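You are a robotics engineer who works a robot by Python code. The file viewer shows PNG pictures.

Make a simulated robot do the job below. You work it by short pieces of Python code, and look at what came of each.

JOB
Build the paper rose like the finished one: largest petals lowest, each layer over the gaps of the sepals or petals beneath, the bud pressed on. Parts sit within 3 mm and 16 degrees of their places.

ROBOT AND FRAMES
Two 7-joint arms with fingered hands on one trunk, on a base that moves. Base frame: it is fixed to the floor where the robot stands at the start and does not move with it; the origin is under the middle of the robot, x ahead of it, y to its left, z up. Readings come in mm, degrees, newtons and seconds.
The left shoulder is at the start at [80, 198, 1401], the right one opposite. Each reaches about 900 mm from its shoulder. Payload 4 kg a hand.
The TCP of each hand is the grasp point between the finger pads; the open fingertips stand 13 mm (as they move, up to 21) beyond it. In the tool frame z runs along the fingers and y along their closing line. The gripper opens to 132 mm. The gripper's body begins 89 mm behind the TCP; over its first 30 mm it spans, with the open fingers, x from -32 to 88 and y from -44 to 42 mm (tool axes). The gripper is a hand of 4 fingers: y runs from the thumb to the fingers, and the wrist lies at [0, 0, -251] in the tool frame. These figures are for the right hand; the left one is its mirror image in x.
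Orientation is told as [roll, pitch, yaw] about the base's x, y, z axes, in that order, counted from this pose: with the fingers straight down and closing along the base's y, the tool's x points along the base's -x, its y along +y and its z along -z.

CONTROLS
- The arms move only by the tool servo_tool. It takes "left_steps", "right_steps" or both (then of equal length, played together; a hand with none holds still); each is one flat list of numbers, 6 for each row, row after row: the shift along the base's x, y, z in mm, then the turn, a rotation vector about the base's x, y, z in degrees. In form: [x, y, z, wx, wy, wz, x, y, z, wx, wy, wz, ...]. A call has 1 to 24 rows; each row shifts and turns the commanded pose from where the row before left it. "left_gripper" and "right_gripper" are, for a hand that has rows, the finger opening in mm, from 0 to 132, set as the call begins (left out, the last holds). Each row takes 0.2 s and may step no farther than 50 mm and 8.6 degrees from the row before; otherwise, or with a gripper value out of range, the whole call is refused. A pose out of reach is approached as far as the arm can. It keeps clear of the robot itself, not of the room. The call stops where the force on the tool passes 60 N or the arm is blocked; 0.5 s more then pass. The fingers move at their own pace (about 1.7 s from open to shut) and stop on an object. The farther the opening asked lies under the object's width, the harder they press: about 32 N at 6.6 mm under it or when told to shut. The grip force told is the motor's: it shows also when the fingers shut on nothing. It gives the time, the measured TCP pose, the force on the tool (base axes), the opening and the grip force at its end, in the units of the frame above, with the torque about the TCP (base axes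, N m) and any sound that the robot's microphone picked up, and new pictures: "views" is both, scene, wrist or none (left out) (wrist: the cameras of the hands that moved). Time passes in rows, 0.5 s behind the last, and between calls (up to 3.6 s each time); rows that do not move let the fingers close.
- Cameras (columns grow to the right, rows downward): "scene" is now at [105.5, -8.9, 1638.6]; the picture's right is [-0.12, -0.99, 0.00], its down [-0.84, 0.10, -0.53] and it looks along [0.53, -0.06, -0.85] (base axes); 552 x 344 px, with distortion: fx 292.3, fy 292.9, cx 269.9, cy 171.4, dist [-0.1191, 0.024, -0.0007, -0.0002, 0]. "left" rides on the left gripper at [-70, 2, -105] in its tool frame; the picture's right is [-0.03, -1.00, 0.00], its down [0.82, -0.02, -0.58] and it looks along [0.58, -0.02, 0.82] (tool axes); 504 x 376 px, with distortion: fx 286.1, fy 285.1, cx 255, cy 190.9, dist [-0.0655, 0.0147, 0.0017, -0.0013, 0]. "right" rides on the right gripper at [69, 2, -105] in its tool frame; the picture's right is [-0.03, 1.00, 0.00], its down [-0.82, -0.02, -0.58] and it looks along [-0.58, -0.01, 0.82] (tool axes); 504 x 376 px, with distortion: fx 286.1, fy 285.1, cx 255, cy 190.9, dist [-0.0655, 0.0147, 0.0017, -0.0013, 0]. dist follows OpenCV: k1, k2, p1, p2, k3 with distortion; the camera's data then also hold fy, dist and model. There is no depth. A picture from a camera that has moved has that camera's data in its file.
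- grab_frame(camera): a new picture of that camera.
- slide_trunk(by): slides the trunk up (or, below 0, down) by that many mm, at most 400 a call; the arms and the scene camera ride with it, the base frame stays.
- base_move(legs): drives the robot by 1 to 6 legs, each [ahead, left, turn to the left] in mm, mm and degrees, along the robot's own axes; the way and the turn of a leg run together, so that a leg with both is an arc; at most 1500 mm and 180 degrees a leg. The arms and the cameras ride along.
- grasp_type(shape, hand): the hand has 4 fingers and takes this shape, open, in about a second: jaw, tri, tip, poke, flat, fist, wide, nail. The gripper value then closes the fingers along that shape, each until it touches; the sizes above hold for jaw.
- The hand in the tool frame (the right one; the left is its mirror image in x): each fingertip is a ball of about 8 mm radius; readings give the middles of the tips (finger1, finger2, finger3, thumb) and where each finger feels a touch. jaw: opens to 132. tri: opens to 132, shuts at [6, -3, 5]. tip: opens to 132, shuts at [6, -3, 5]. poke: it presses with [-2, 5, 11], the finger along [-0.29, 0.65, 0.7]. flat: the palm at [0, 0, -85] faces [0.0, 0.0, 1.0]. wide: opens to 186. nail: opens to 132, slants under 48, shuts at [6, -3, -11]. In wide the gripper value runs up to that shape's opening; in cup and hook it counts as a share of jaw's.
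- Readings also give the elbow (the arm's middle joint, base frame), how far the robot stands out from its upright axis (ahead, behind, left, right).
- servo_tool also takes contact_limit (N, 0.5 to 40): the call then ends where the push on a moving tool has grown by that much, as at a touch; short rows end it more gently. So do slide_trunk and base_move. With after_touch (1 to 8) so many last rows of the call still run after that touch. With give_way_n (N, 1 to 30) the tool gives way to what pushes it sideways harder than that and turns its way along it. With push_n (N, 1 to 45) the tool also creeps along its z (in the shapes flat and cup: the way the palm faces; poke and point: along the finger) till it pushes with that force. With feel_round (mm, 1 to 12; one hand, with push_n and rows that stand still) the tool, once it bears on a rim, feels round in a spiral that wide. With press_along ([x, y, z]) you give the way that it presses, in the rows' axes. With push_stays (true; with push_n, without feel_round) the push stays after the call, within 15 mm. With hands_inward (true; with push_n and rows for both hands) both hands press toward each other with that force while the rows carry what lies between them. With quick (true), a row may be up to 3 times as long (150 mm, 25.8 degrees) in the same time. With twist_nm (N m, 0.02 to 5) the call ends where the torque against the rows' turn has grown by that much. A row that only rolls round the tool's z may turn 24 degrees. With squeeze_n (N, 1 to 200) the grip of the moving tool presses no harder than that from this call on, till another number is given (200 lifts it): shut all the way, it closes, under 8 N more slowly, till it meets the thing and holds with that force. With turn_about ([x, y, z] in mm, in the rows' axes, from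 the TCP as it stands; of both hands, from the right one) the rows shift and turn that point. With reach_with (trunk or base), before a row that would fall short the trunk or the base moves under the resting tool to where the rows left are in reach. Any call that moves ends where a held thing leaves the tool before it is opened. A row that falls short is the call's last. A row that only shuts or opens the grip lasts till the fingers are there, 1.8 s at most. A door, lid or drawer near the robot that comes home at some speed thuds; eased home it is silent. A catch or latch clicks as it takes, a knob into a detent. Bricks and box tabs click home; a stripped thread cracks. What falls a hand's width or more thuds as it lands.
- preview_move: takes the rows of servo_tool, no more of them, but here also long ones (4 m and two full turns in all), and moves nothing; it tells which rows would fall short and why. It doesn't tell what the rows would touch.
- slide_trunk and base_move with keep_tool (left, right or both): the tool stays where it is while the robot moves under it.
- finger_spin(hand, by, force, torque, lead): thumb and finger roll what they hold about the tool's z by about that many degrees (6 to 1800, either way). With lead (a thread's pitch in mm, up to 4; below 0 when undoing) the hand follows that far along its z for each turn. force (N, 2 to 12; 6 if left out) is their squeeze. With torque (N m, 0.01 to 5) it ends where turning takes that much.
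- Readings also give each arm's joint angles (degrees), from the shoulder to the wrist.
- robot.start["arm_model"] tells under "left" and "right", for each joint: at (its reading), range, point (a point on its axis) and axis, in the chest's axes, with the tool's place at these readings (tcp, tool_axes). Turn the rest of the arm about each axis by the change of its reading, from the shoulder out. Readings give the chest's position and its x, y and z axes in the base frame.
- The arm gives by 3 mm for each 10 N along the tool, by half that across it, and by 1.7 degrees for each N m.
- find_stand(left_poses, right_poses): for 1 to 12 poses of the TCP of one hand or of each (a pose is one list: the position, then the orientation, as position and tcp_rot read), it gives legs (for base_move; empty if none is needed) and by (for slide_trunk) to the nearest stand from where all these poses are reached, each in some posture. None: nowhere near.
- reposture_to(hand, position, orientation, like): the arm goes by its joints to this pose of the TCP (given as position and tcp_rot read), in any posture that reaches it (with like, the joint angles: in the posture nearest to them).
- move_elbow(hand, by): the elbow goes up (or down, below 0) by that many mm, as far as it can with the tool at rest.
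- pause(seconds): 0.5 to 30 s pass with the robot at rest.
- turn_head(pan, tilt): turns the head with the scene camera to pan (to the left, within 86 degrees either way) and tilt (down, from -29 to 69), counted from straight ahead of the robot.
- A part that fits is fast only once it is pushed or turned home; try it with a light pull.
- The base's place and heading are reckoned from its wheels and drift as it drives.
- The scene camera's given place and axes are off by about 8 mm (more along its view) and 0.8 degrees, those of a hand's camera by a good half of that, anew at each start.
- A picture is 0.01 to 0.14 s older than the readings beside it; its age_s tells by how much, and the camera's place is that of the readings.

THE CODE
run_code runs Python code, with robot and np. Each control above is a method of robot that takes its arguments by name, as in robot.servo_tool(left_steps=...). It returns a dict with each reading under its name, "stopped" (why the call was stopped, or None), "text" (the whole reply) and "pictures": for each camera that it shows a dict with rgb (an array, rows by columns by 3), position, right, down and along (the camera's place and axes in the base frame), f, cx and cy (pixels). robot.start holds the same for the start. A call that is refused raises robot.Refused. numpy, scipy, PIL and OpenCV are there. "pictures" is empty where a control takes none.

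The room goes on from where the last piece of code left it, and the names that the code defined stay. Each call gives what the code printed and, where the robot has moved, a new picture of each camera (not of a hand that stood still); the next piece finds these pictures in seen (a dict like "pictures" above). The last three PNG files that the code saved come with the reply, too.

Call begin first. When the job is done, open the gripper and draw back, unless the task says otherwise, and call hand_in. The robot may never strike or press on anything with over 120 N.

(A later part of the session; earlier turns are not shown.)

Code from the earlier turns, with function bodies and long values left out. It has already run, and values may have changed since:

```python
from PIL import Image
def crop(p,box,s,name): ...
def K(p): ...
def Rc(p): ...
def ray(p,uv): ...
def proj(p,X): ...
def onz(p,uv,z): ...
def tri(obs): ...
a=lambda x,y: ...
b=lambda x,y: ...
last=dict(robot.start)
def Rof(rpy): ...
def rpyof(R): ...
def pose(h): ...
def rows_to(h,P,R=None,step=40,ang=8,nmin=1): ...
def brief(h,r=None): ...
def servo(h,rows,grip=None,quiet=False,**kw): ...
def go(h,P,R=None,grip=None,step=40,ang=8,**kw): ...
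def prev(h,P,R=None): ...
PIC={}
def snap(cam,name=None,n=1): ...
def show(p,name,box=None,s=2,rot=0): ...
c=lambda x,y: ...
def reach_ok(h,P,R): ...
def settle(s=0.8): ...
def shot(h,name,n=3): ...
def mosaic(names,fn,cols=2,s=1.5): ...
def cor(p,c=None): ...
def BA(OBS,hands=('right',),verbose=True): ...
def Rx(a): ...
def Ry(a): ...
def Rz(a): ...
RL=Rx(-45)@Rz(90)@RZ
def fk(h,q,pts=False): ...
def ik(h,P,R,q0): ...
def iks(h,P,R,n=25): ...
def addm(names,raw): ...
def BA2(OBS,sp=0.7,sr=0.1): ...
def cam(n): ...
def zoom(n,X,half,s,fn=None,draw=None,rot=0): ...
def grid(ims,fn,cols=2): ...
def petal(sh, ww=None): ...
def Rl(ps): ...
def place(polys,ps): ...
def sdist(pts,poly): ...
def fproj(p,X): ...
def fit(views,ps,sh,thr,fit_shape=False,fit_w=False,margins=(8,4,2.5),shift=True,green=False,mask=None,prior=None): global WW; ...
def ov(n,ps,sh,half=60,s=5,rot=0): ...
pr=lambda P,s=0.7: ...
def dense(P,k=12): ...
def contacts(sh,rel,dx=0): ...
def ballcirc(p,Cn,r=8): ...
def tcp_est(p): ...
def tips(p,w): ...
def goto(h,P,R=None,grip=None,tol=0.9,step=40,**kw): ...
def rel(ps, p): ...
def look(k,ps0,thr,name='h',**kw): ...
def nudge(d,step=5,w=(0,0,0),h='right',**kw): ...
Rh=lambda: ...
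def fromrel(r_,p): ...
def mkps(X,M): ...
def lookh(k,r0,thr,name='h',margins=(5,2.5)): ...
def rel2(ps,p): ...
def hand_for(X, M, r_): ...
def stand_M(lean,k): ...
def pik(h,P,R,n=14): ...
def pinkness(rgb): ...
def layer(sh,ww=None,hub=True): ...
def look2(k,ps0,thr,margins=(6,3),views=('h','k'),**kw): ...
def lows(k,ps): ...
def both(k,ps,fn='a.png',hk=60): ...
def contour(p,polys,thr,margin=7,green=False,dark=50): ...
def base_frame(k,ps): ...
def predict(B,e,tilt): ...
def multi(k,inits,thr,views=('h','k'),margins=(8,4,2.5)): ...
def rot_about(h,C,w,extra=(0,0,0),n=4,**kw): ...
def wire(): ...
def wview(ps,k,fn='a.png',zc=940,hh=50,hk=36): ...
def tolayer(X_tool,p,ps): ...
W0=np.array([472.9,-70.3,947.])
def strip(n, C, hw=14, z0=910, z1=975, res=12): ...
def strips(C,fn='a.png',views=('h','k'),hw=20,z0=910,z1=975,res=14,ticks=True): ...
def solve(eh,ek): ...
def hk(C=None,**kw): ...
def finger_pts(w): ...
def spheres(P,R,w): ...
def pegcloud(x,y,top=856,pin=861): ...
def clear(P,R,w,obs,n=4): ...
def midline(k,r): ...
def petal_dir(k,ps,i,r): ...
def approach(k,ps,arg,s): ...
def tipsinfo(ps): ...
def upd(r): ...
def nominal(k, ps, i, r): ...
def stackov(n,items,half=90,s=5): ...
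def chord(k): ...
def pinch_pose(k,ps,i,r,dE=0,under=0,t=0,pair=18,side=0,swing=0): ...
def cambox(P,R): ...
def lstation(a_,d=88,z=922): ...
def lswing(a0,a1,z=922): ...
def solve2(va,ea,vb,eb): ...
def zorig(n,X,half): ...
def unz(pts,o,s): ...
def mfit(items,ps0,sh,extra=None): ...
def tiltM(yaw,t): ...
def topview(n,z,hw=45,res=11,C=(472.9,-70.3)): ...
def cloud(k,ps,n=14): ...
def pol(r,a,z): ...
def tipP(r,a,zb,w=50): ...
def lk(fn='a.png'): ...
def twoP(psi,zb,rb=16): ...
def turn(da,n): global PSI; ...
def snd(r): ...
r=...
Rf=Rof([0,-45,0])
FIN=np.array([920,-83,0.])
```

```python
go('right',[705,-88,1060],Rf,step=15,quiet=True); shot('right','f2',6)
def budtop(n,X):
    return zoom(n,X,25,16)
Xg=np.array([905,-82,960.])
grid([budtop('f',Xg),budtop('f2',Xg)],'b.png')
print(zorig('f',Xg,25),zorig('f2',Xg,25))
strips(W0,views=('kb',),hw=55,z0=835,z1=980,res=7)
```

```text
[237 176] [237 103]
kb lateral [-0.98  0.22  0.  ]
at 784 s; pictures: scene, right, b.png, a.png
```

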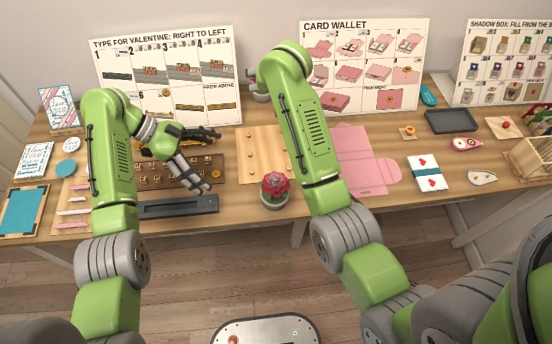

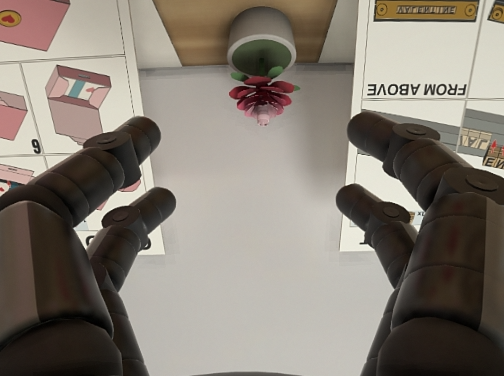

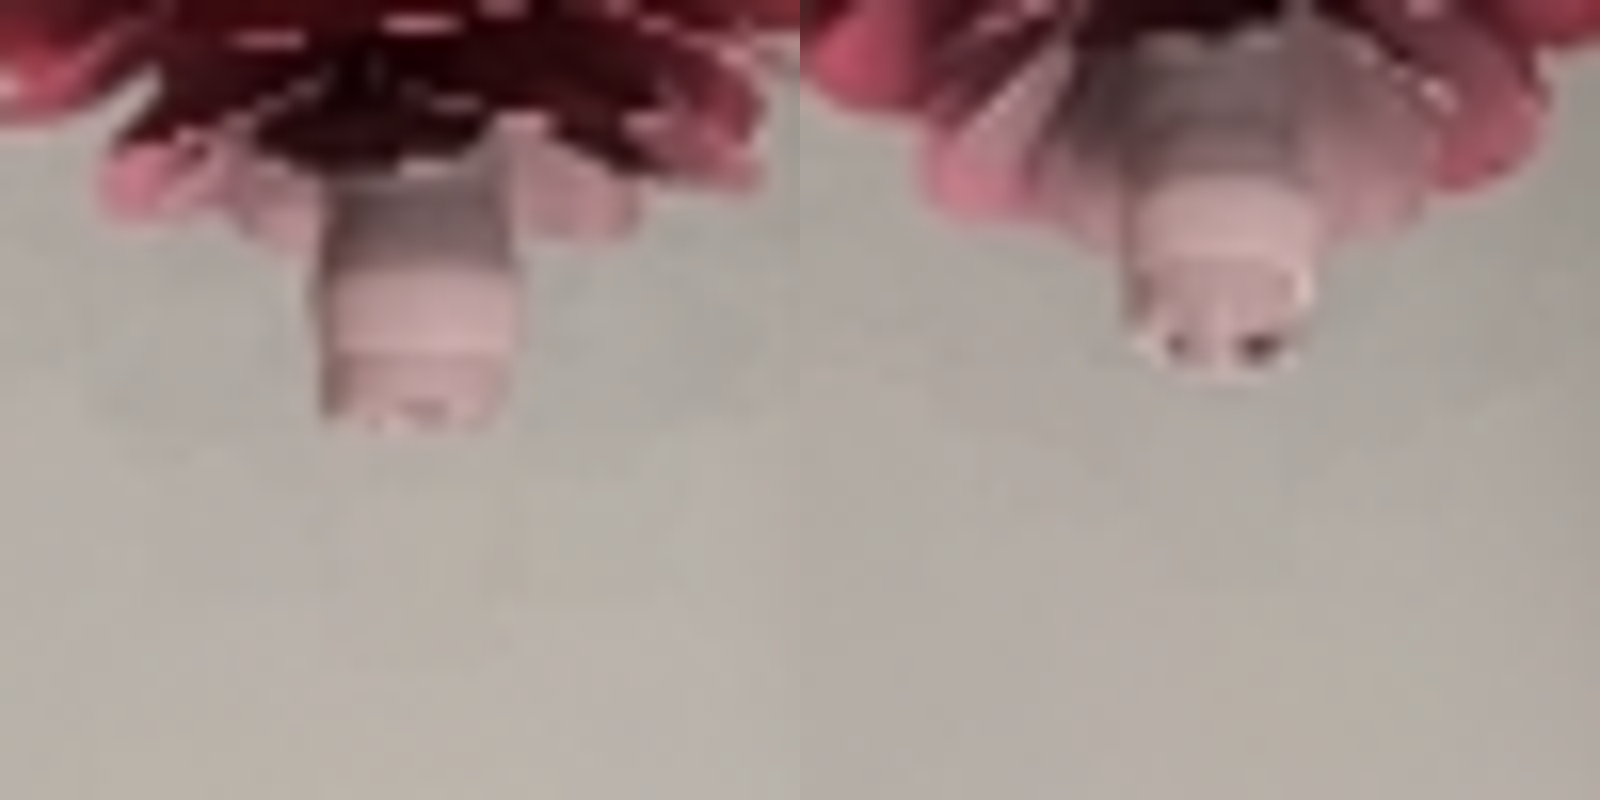

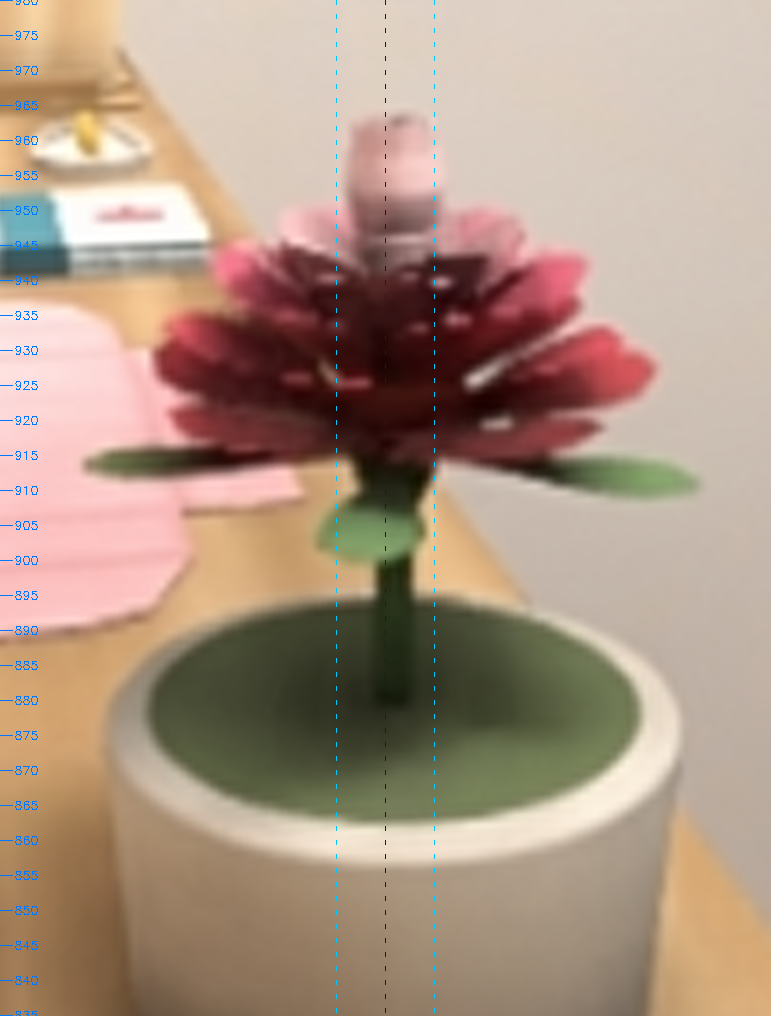

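```python
X,e=tri([(cam('f'),unz([(418,412)],np.array([237,176]),16)[0]),(cam('f2'),unz([(1218-800,342)],np.array([237,103]),16)[0])]); print(X,e)
def side(n,C,z0=870,z1=972):
    strips(C,'t.png',views=(n,),hw=48,z0=z0,z1=z1,res=8); return Image.open('t.png').copy()
A=side('f',X); B=side('kb',W0+[-1.2,0,0])
grid([A,B],'a.png')
```

```text
[884.6 -81.5 963.1] [0.0, 0.0]
f lateral [ 0. -1.  0.]
kb lateral [-0.98  0.22  0.  ]
at 784 s; pictures: t.png, a.png
```

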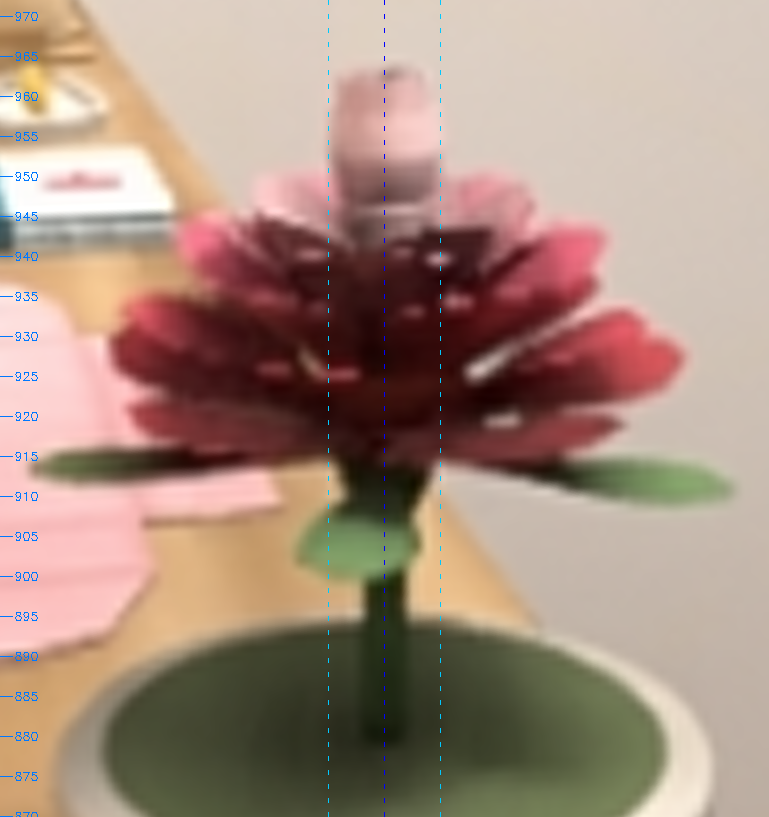

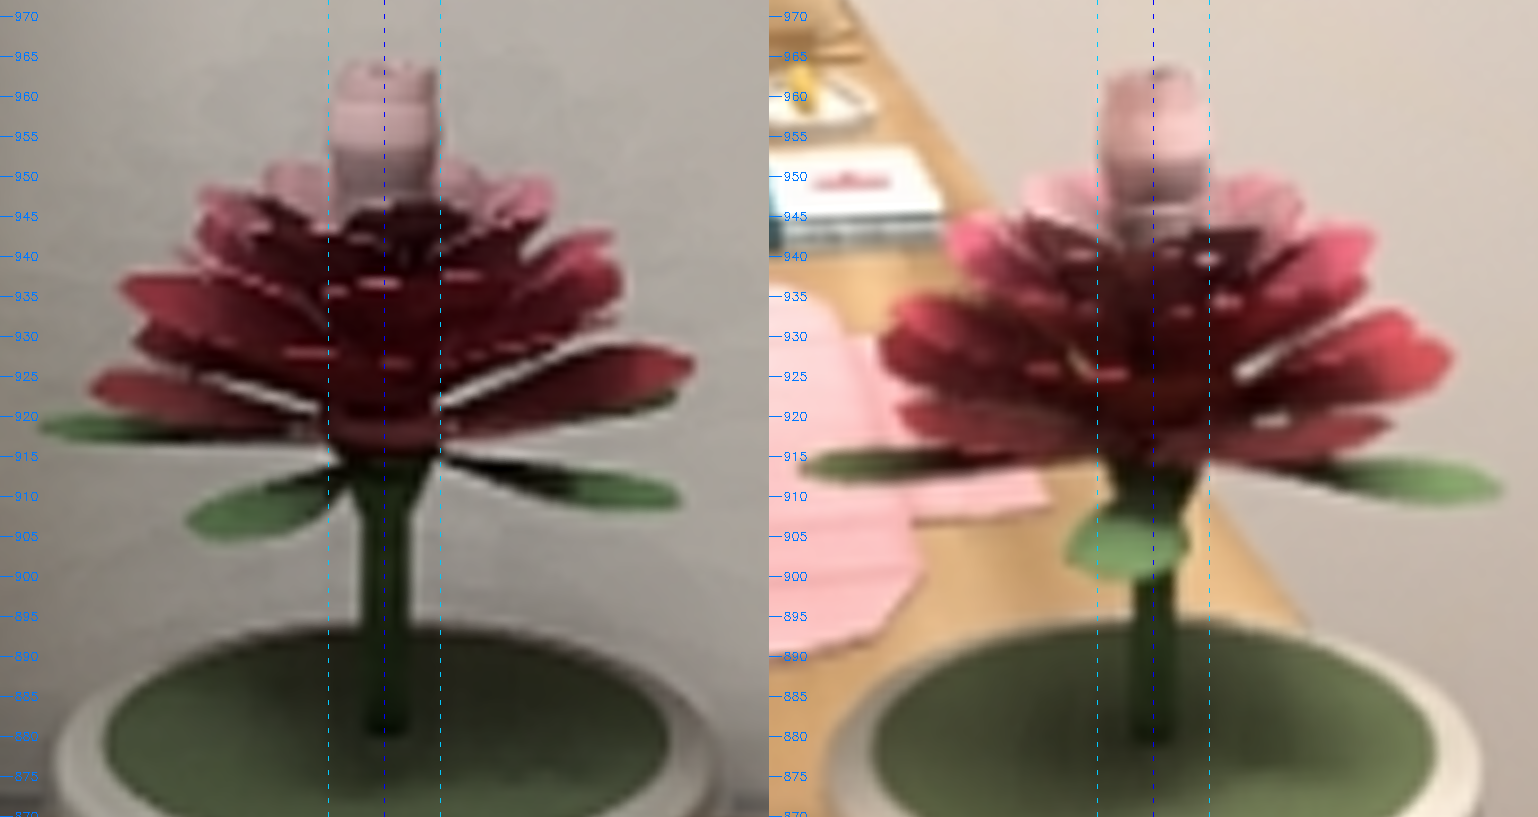

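```python
go('right',[560,-75,1050],[0,0,0],grip=24,step=20,ang=6,quiet=True)
go('right',[490.7,-70.6,1000],[0,0,0],step=20,quiet=True)
P_,R_=lstation(-21,z=960); go('left',P_+[5,20,5],R_,step=15,quiet=True); go('left',P_,R_,step=10,quiet=True)
goto('right',[490.7,-70.6,985],[0,0,0],step=5)
goto('right',[490.7,-70.6,970],[0,0,0],step=3,contact_limit=3)
shot('left','k',4); shot('right','h',3); print(tcp_est(PIC['h']))
strips(W0,views=('k','h'),hw=24,z0=925,z1=985,res=13)
```

```text
right pos [491.0, -70.1, 984.9] rot [0.1, 0.2, -0.1] F [0.4, 0.0, -0.1] w 22.6 gf 0.0 stop None
right pos [490.7, -69.3, 970.2] rot [0.1, 0.2, -0.1] F [-0.2, 0.1, 0.0] w 22.6 gf 0.0 stop None
[490.66488713 -69.86826096 970.37822702]
k lateral [-0.94  0.33  0.  ]
h lateral [-0.08 -1.    0.  ]
at 796 s; pictures: scene, right, left, a.png
```

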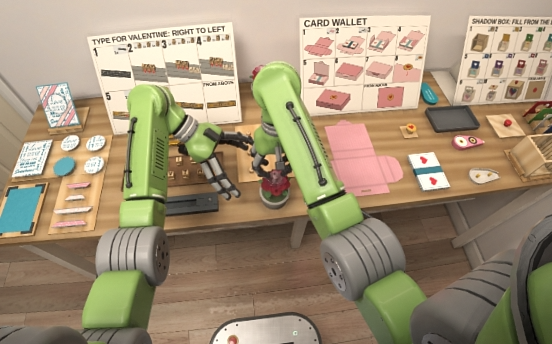

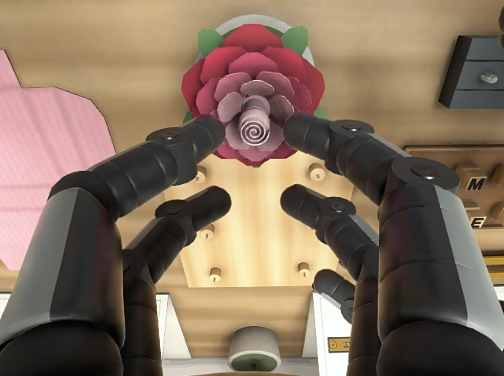

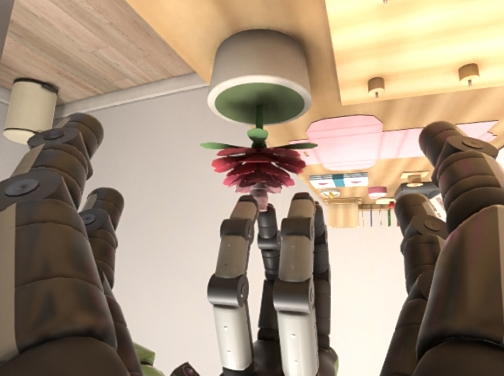

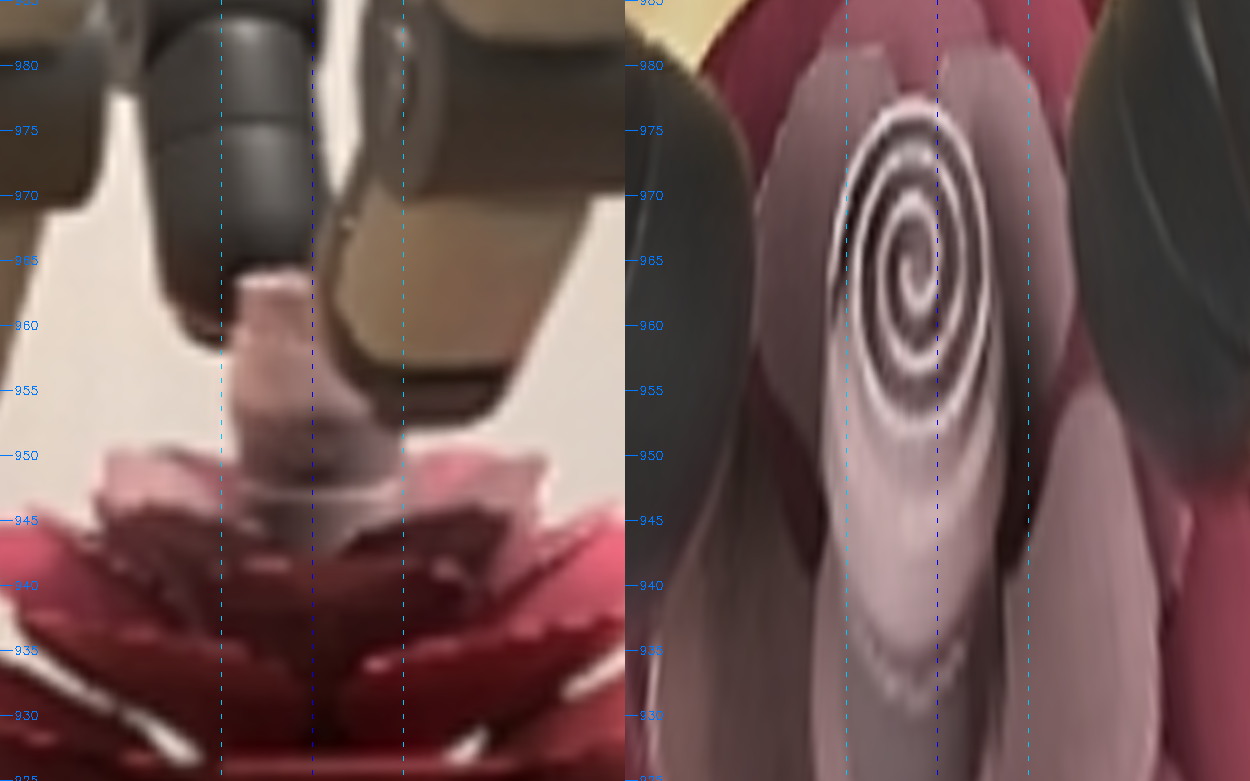

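```python
nudge([0,-0.2,-4.7],step=0.8,grip=18,contact_limit=2)
servo('right',[[0]*6]*8,0,squeeze_n=3); settle(1); print(last.get('right_touch'),last['right_position'])
shot('left','k',4)
r=servo('right',[[0,0,0.4,0,0,0]]*7+[[0]*6]*2); print(snd(r)); settle(1.5); brief('right'); print(last.get('right_touch'))
shot('left','k2',4)
strips(W0,views=('k','k2'),hw=24,z0=925,z1=980,res=14)
```

```text
right pos [491.1, -70.4, 965.5] rot [0.1, 0.2, -0.1] F [-0.1, -0.4, -0.8] w 17.2 gf 0.1 stop None
right pos [491.2, -70.1, 965.0] rot [0.1, 0.2, -0.1] F [0.2, 0.1, 0.1] w 6.5 gf 2.7 stop None
[[18.4, 6.0, 5.3], None, None, [18.8, -6.5, 4.3]] [491.3, -70.1, 965.0]
right pos [490.5, -69.6, 968.1] rot [0.1, 0.2, -0.1] F [-0.3, 1.0, -1.8] w 6.5 gf 3.0 stop None
[]
right pos [490.5, -69.6, 968.0] rot [0.1, 0.2, -0.1] F [-0.5, -0.2, -2.2] w 6.5 gf 2.7 stop None
[[17.8, 5.7, 5.9], None, None, [19.2, -7.5, 4.4]]
k lateral [-0.94  0.33  0.  ]
k2 lateral [-0.94  0.33  0.  ]
at 806 s; pictures: scene, right, a.png
```

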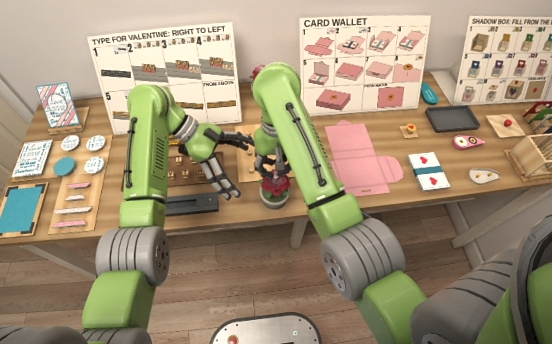

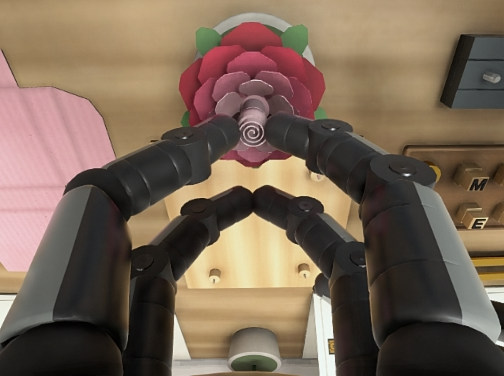

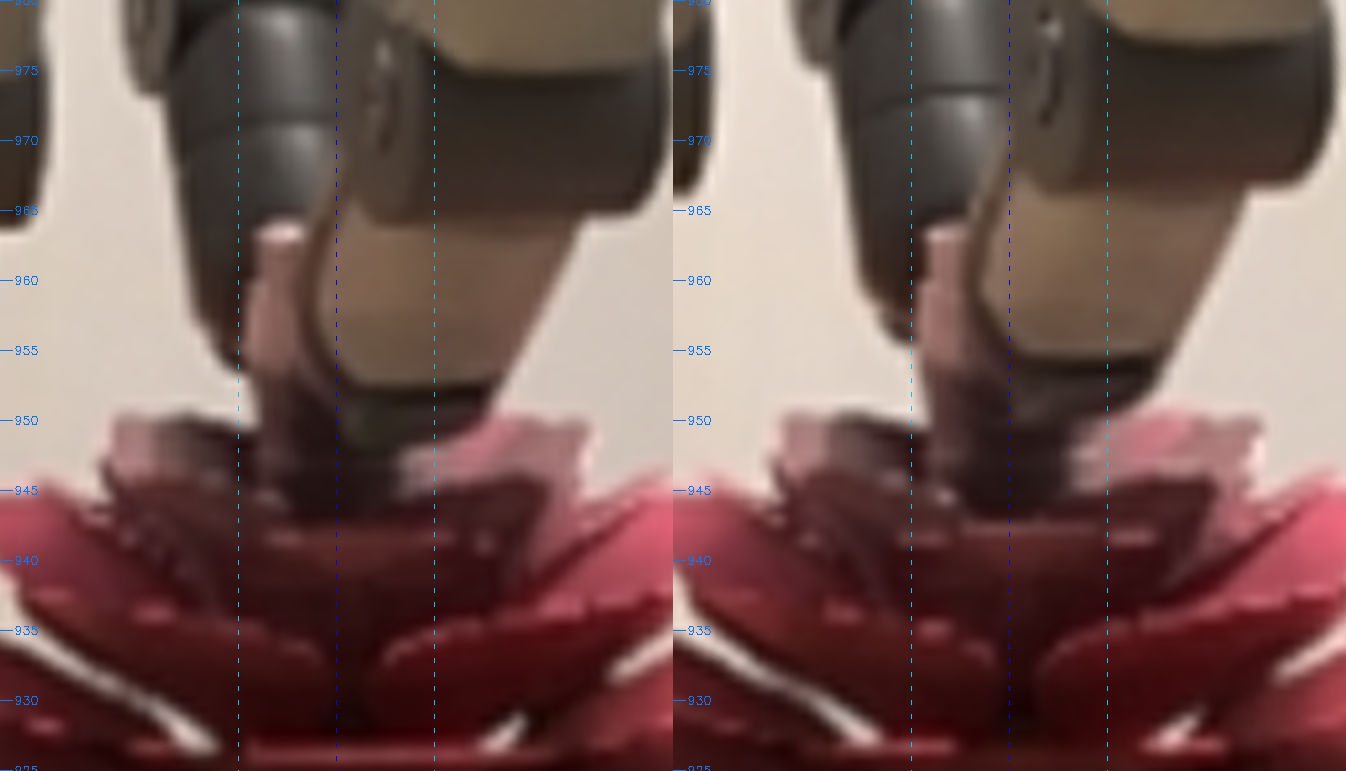

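```python
servo('right',[[0]*6]*4,22,quiet=True)
nudge([0,0,22],step=3,contact_limit=3)
go('right',[497,-70,1010],[0,0,0],grip=80,step=10)
shot('left','k',5); shot('right','t',5)
strips(W0,views=('k',),hw=48,z0=895,z1=972,res=10)
C0=np.array([473.4,-69.2])
items=[('small',[*C0,935.7,0,0,36]),('lpink',[*C0,932,0,0,0]),('pink',[*C0,928.4,0,0,36]),('fallen',[*C0,924.7,0,0,0]),('big',[*C0,921,0,0,36])]
grid([zoom('t',[472.9,-70.3,930],75,6),stackov('t',items,75,6)],'b.png')
```

```text
right pos [493.3, -69.2, 990.9] rot [0.1, 0.2, 0.0] F [0.1, -0.1, 0.1] w 21.6 gf 0.1 stop None
right pos [496.3, -72.4, 1010.6] rot [0.0, -0.2, 0.5] F [0.1, -0.3, 0.5] w 77.0 gf 0.2 stop None
k lateral [-0.94  0.33  0.  ]
at 812 s; pictures: scene, right, a.png, b.png
```

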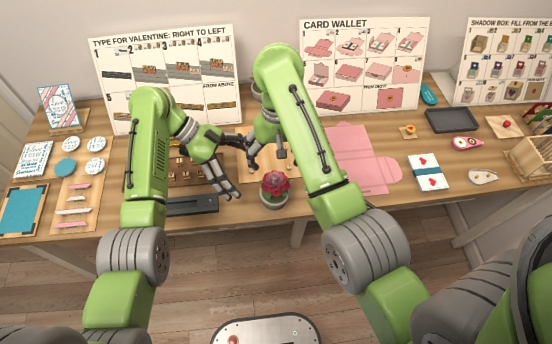

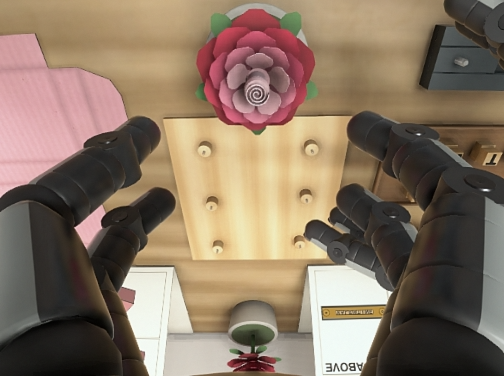

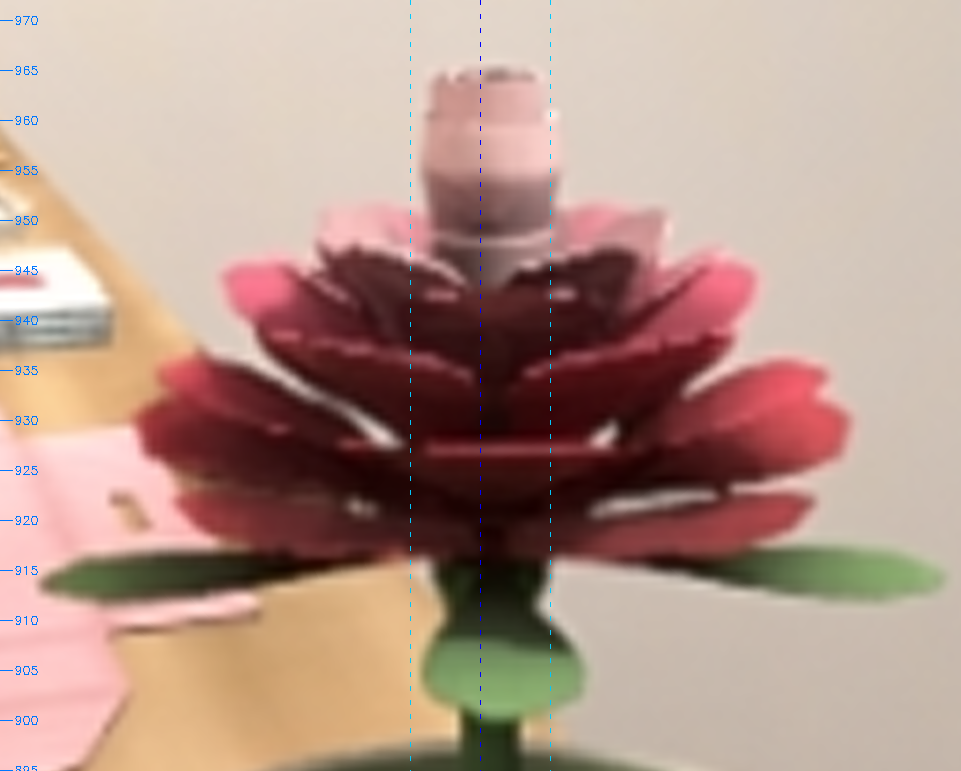

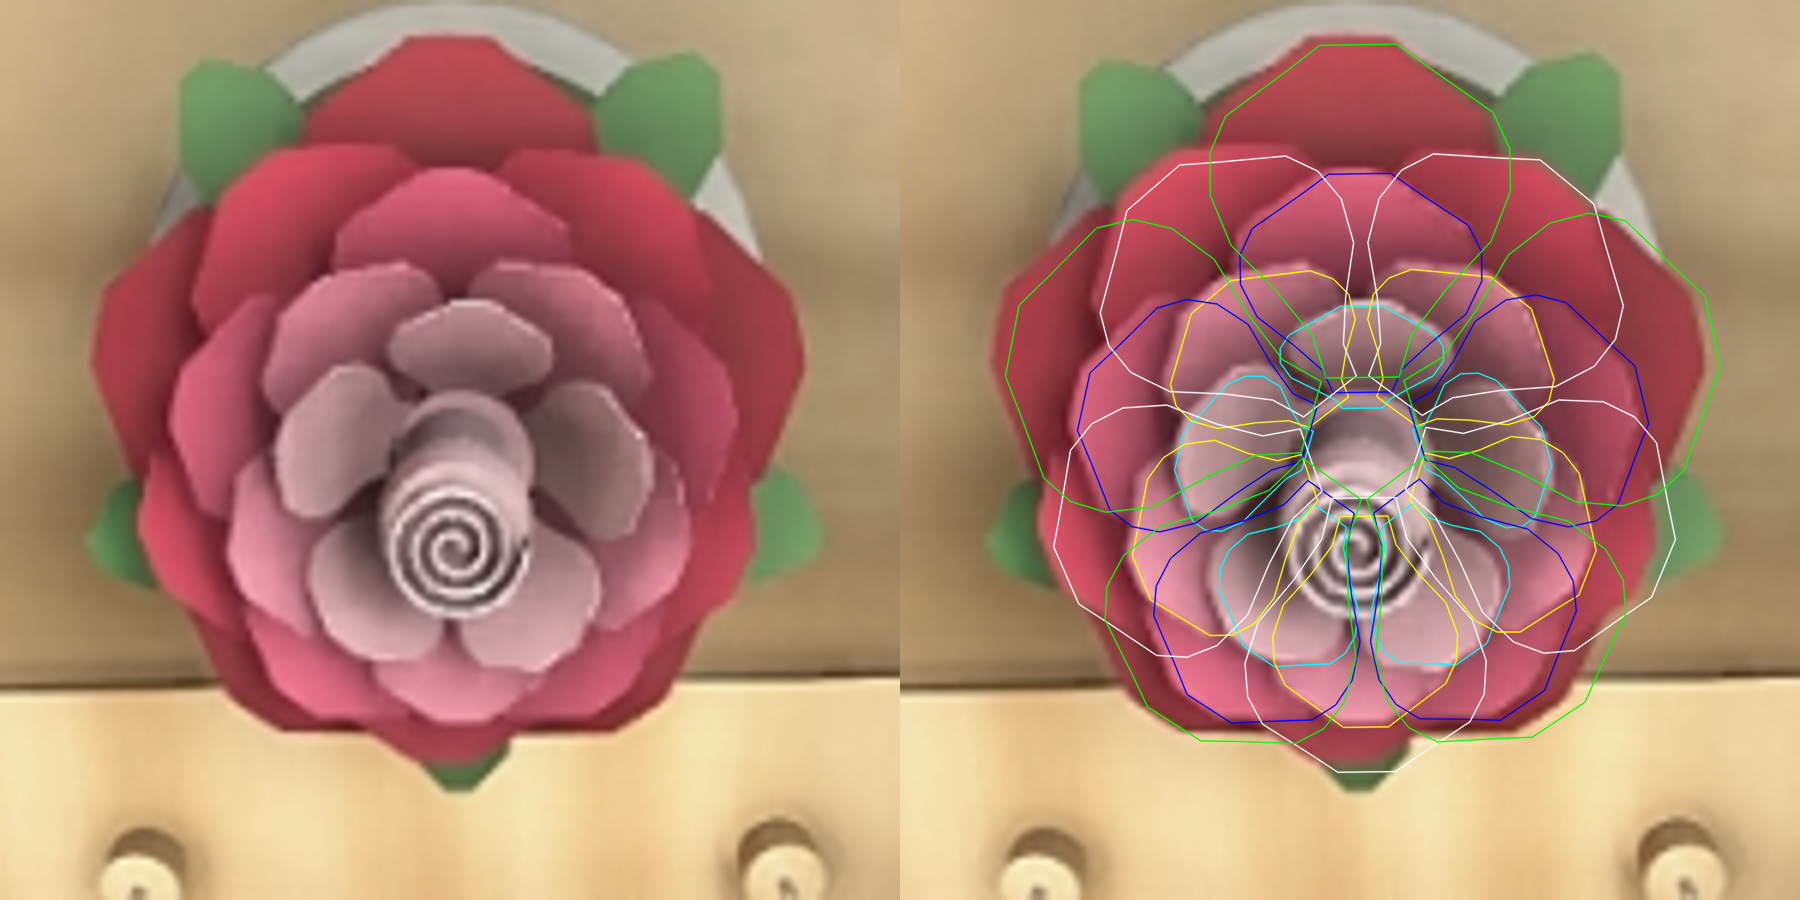

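```python
go('left',[520,90,1000],Rz(-10)@RL,step=20,quiet=True); go('left',[500,200,1070],Rz(-10)@RL,step=25)
go('right',[505,-110,1070],[0,0,0],grip=100,step=20,quiet=True); go('right',[510,-260,1090],[0,0,0],step=25)
settle(2)
g=robot.grab_frame(camera='scene'); im=Image.fromarray(g['pictures']['scene']['rgb']); im.resize((1104,688),Image.BICUBIC).save('a.png')
```

```text
left pos [504.0, 190.2, 1064.8] rot [0.0, 45.0, 80.1] F [-0.2, -0.1, -0.2] w 131.9 gf 0.0 stop None
right pos [507.8, -160.7, 1075.0] rot [0.1, -0.2, 0.0] F [-0.1, -0.1, 0.1] w 99.0 gf 0.1 stop None
at 820 s; pictures: scene, right, left, a.png
```

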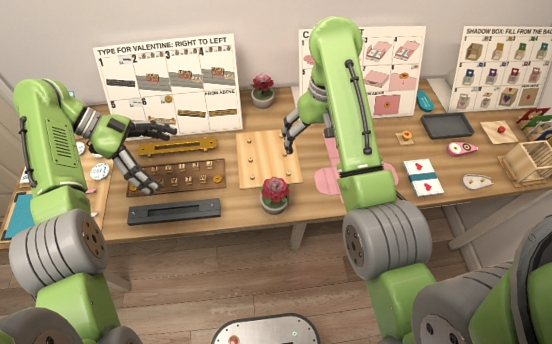

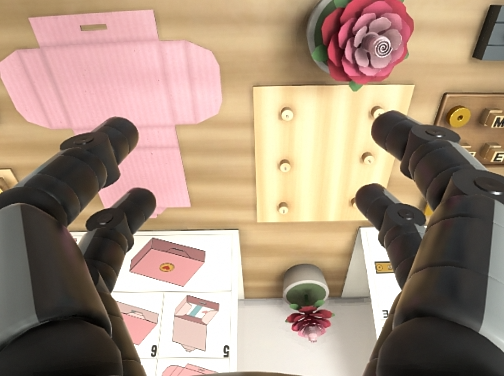

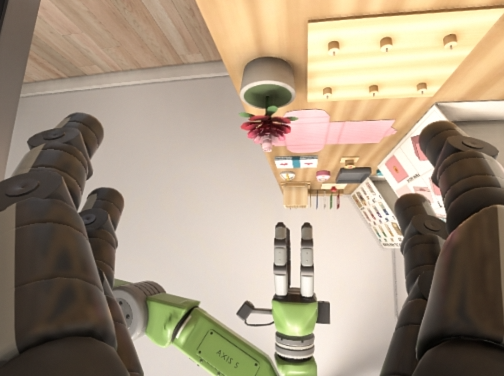

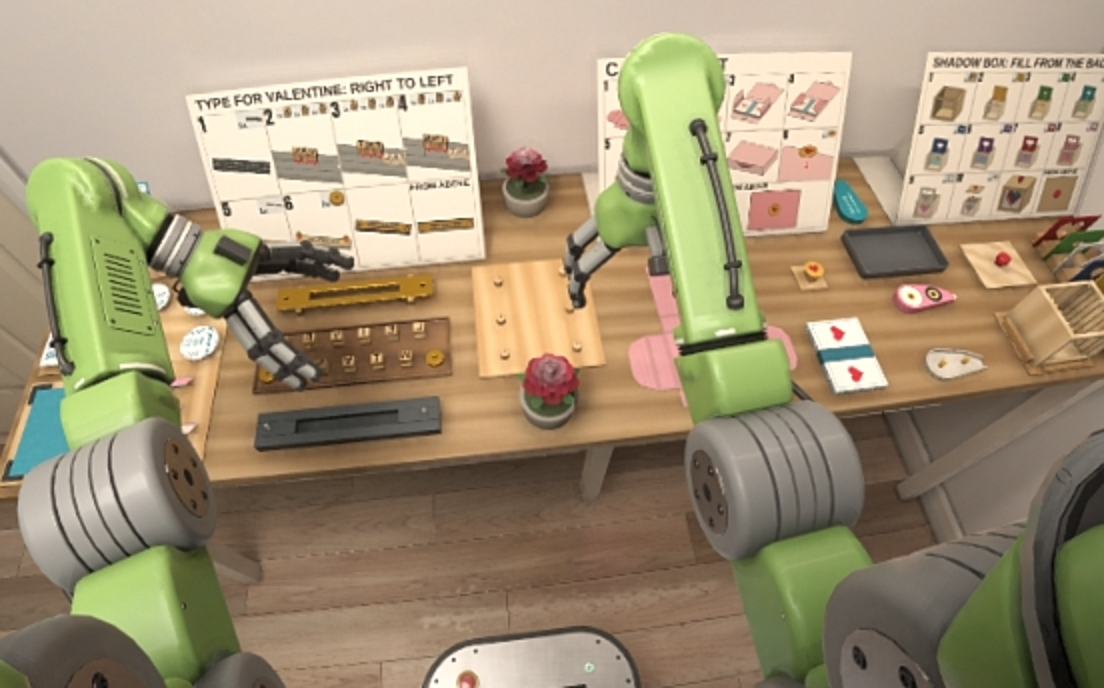

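Request:
hand_in()

```text
Handed in.
```

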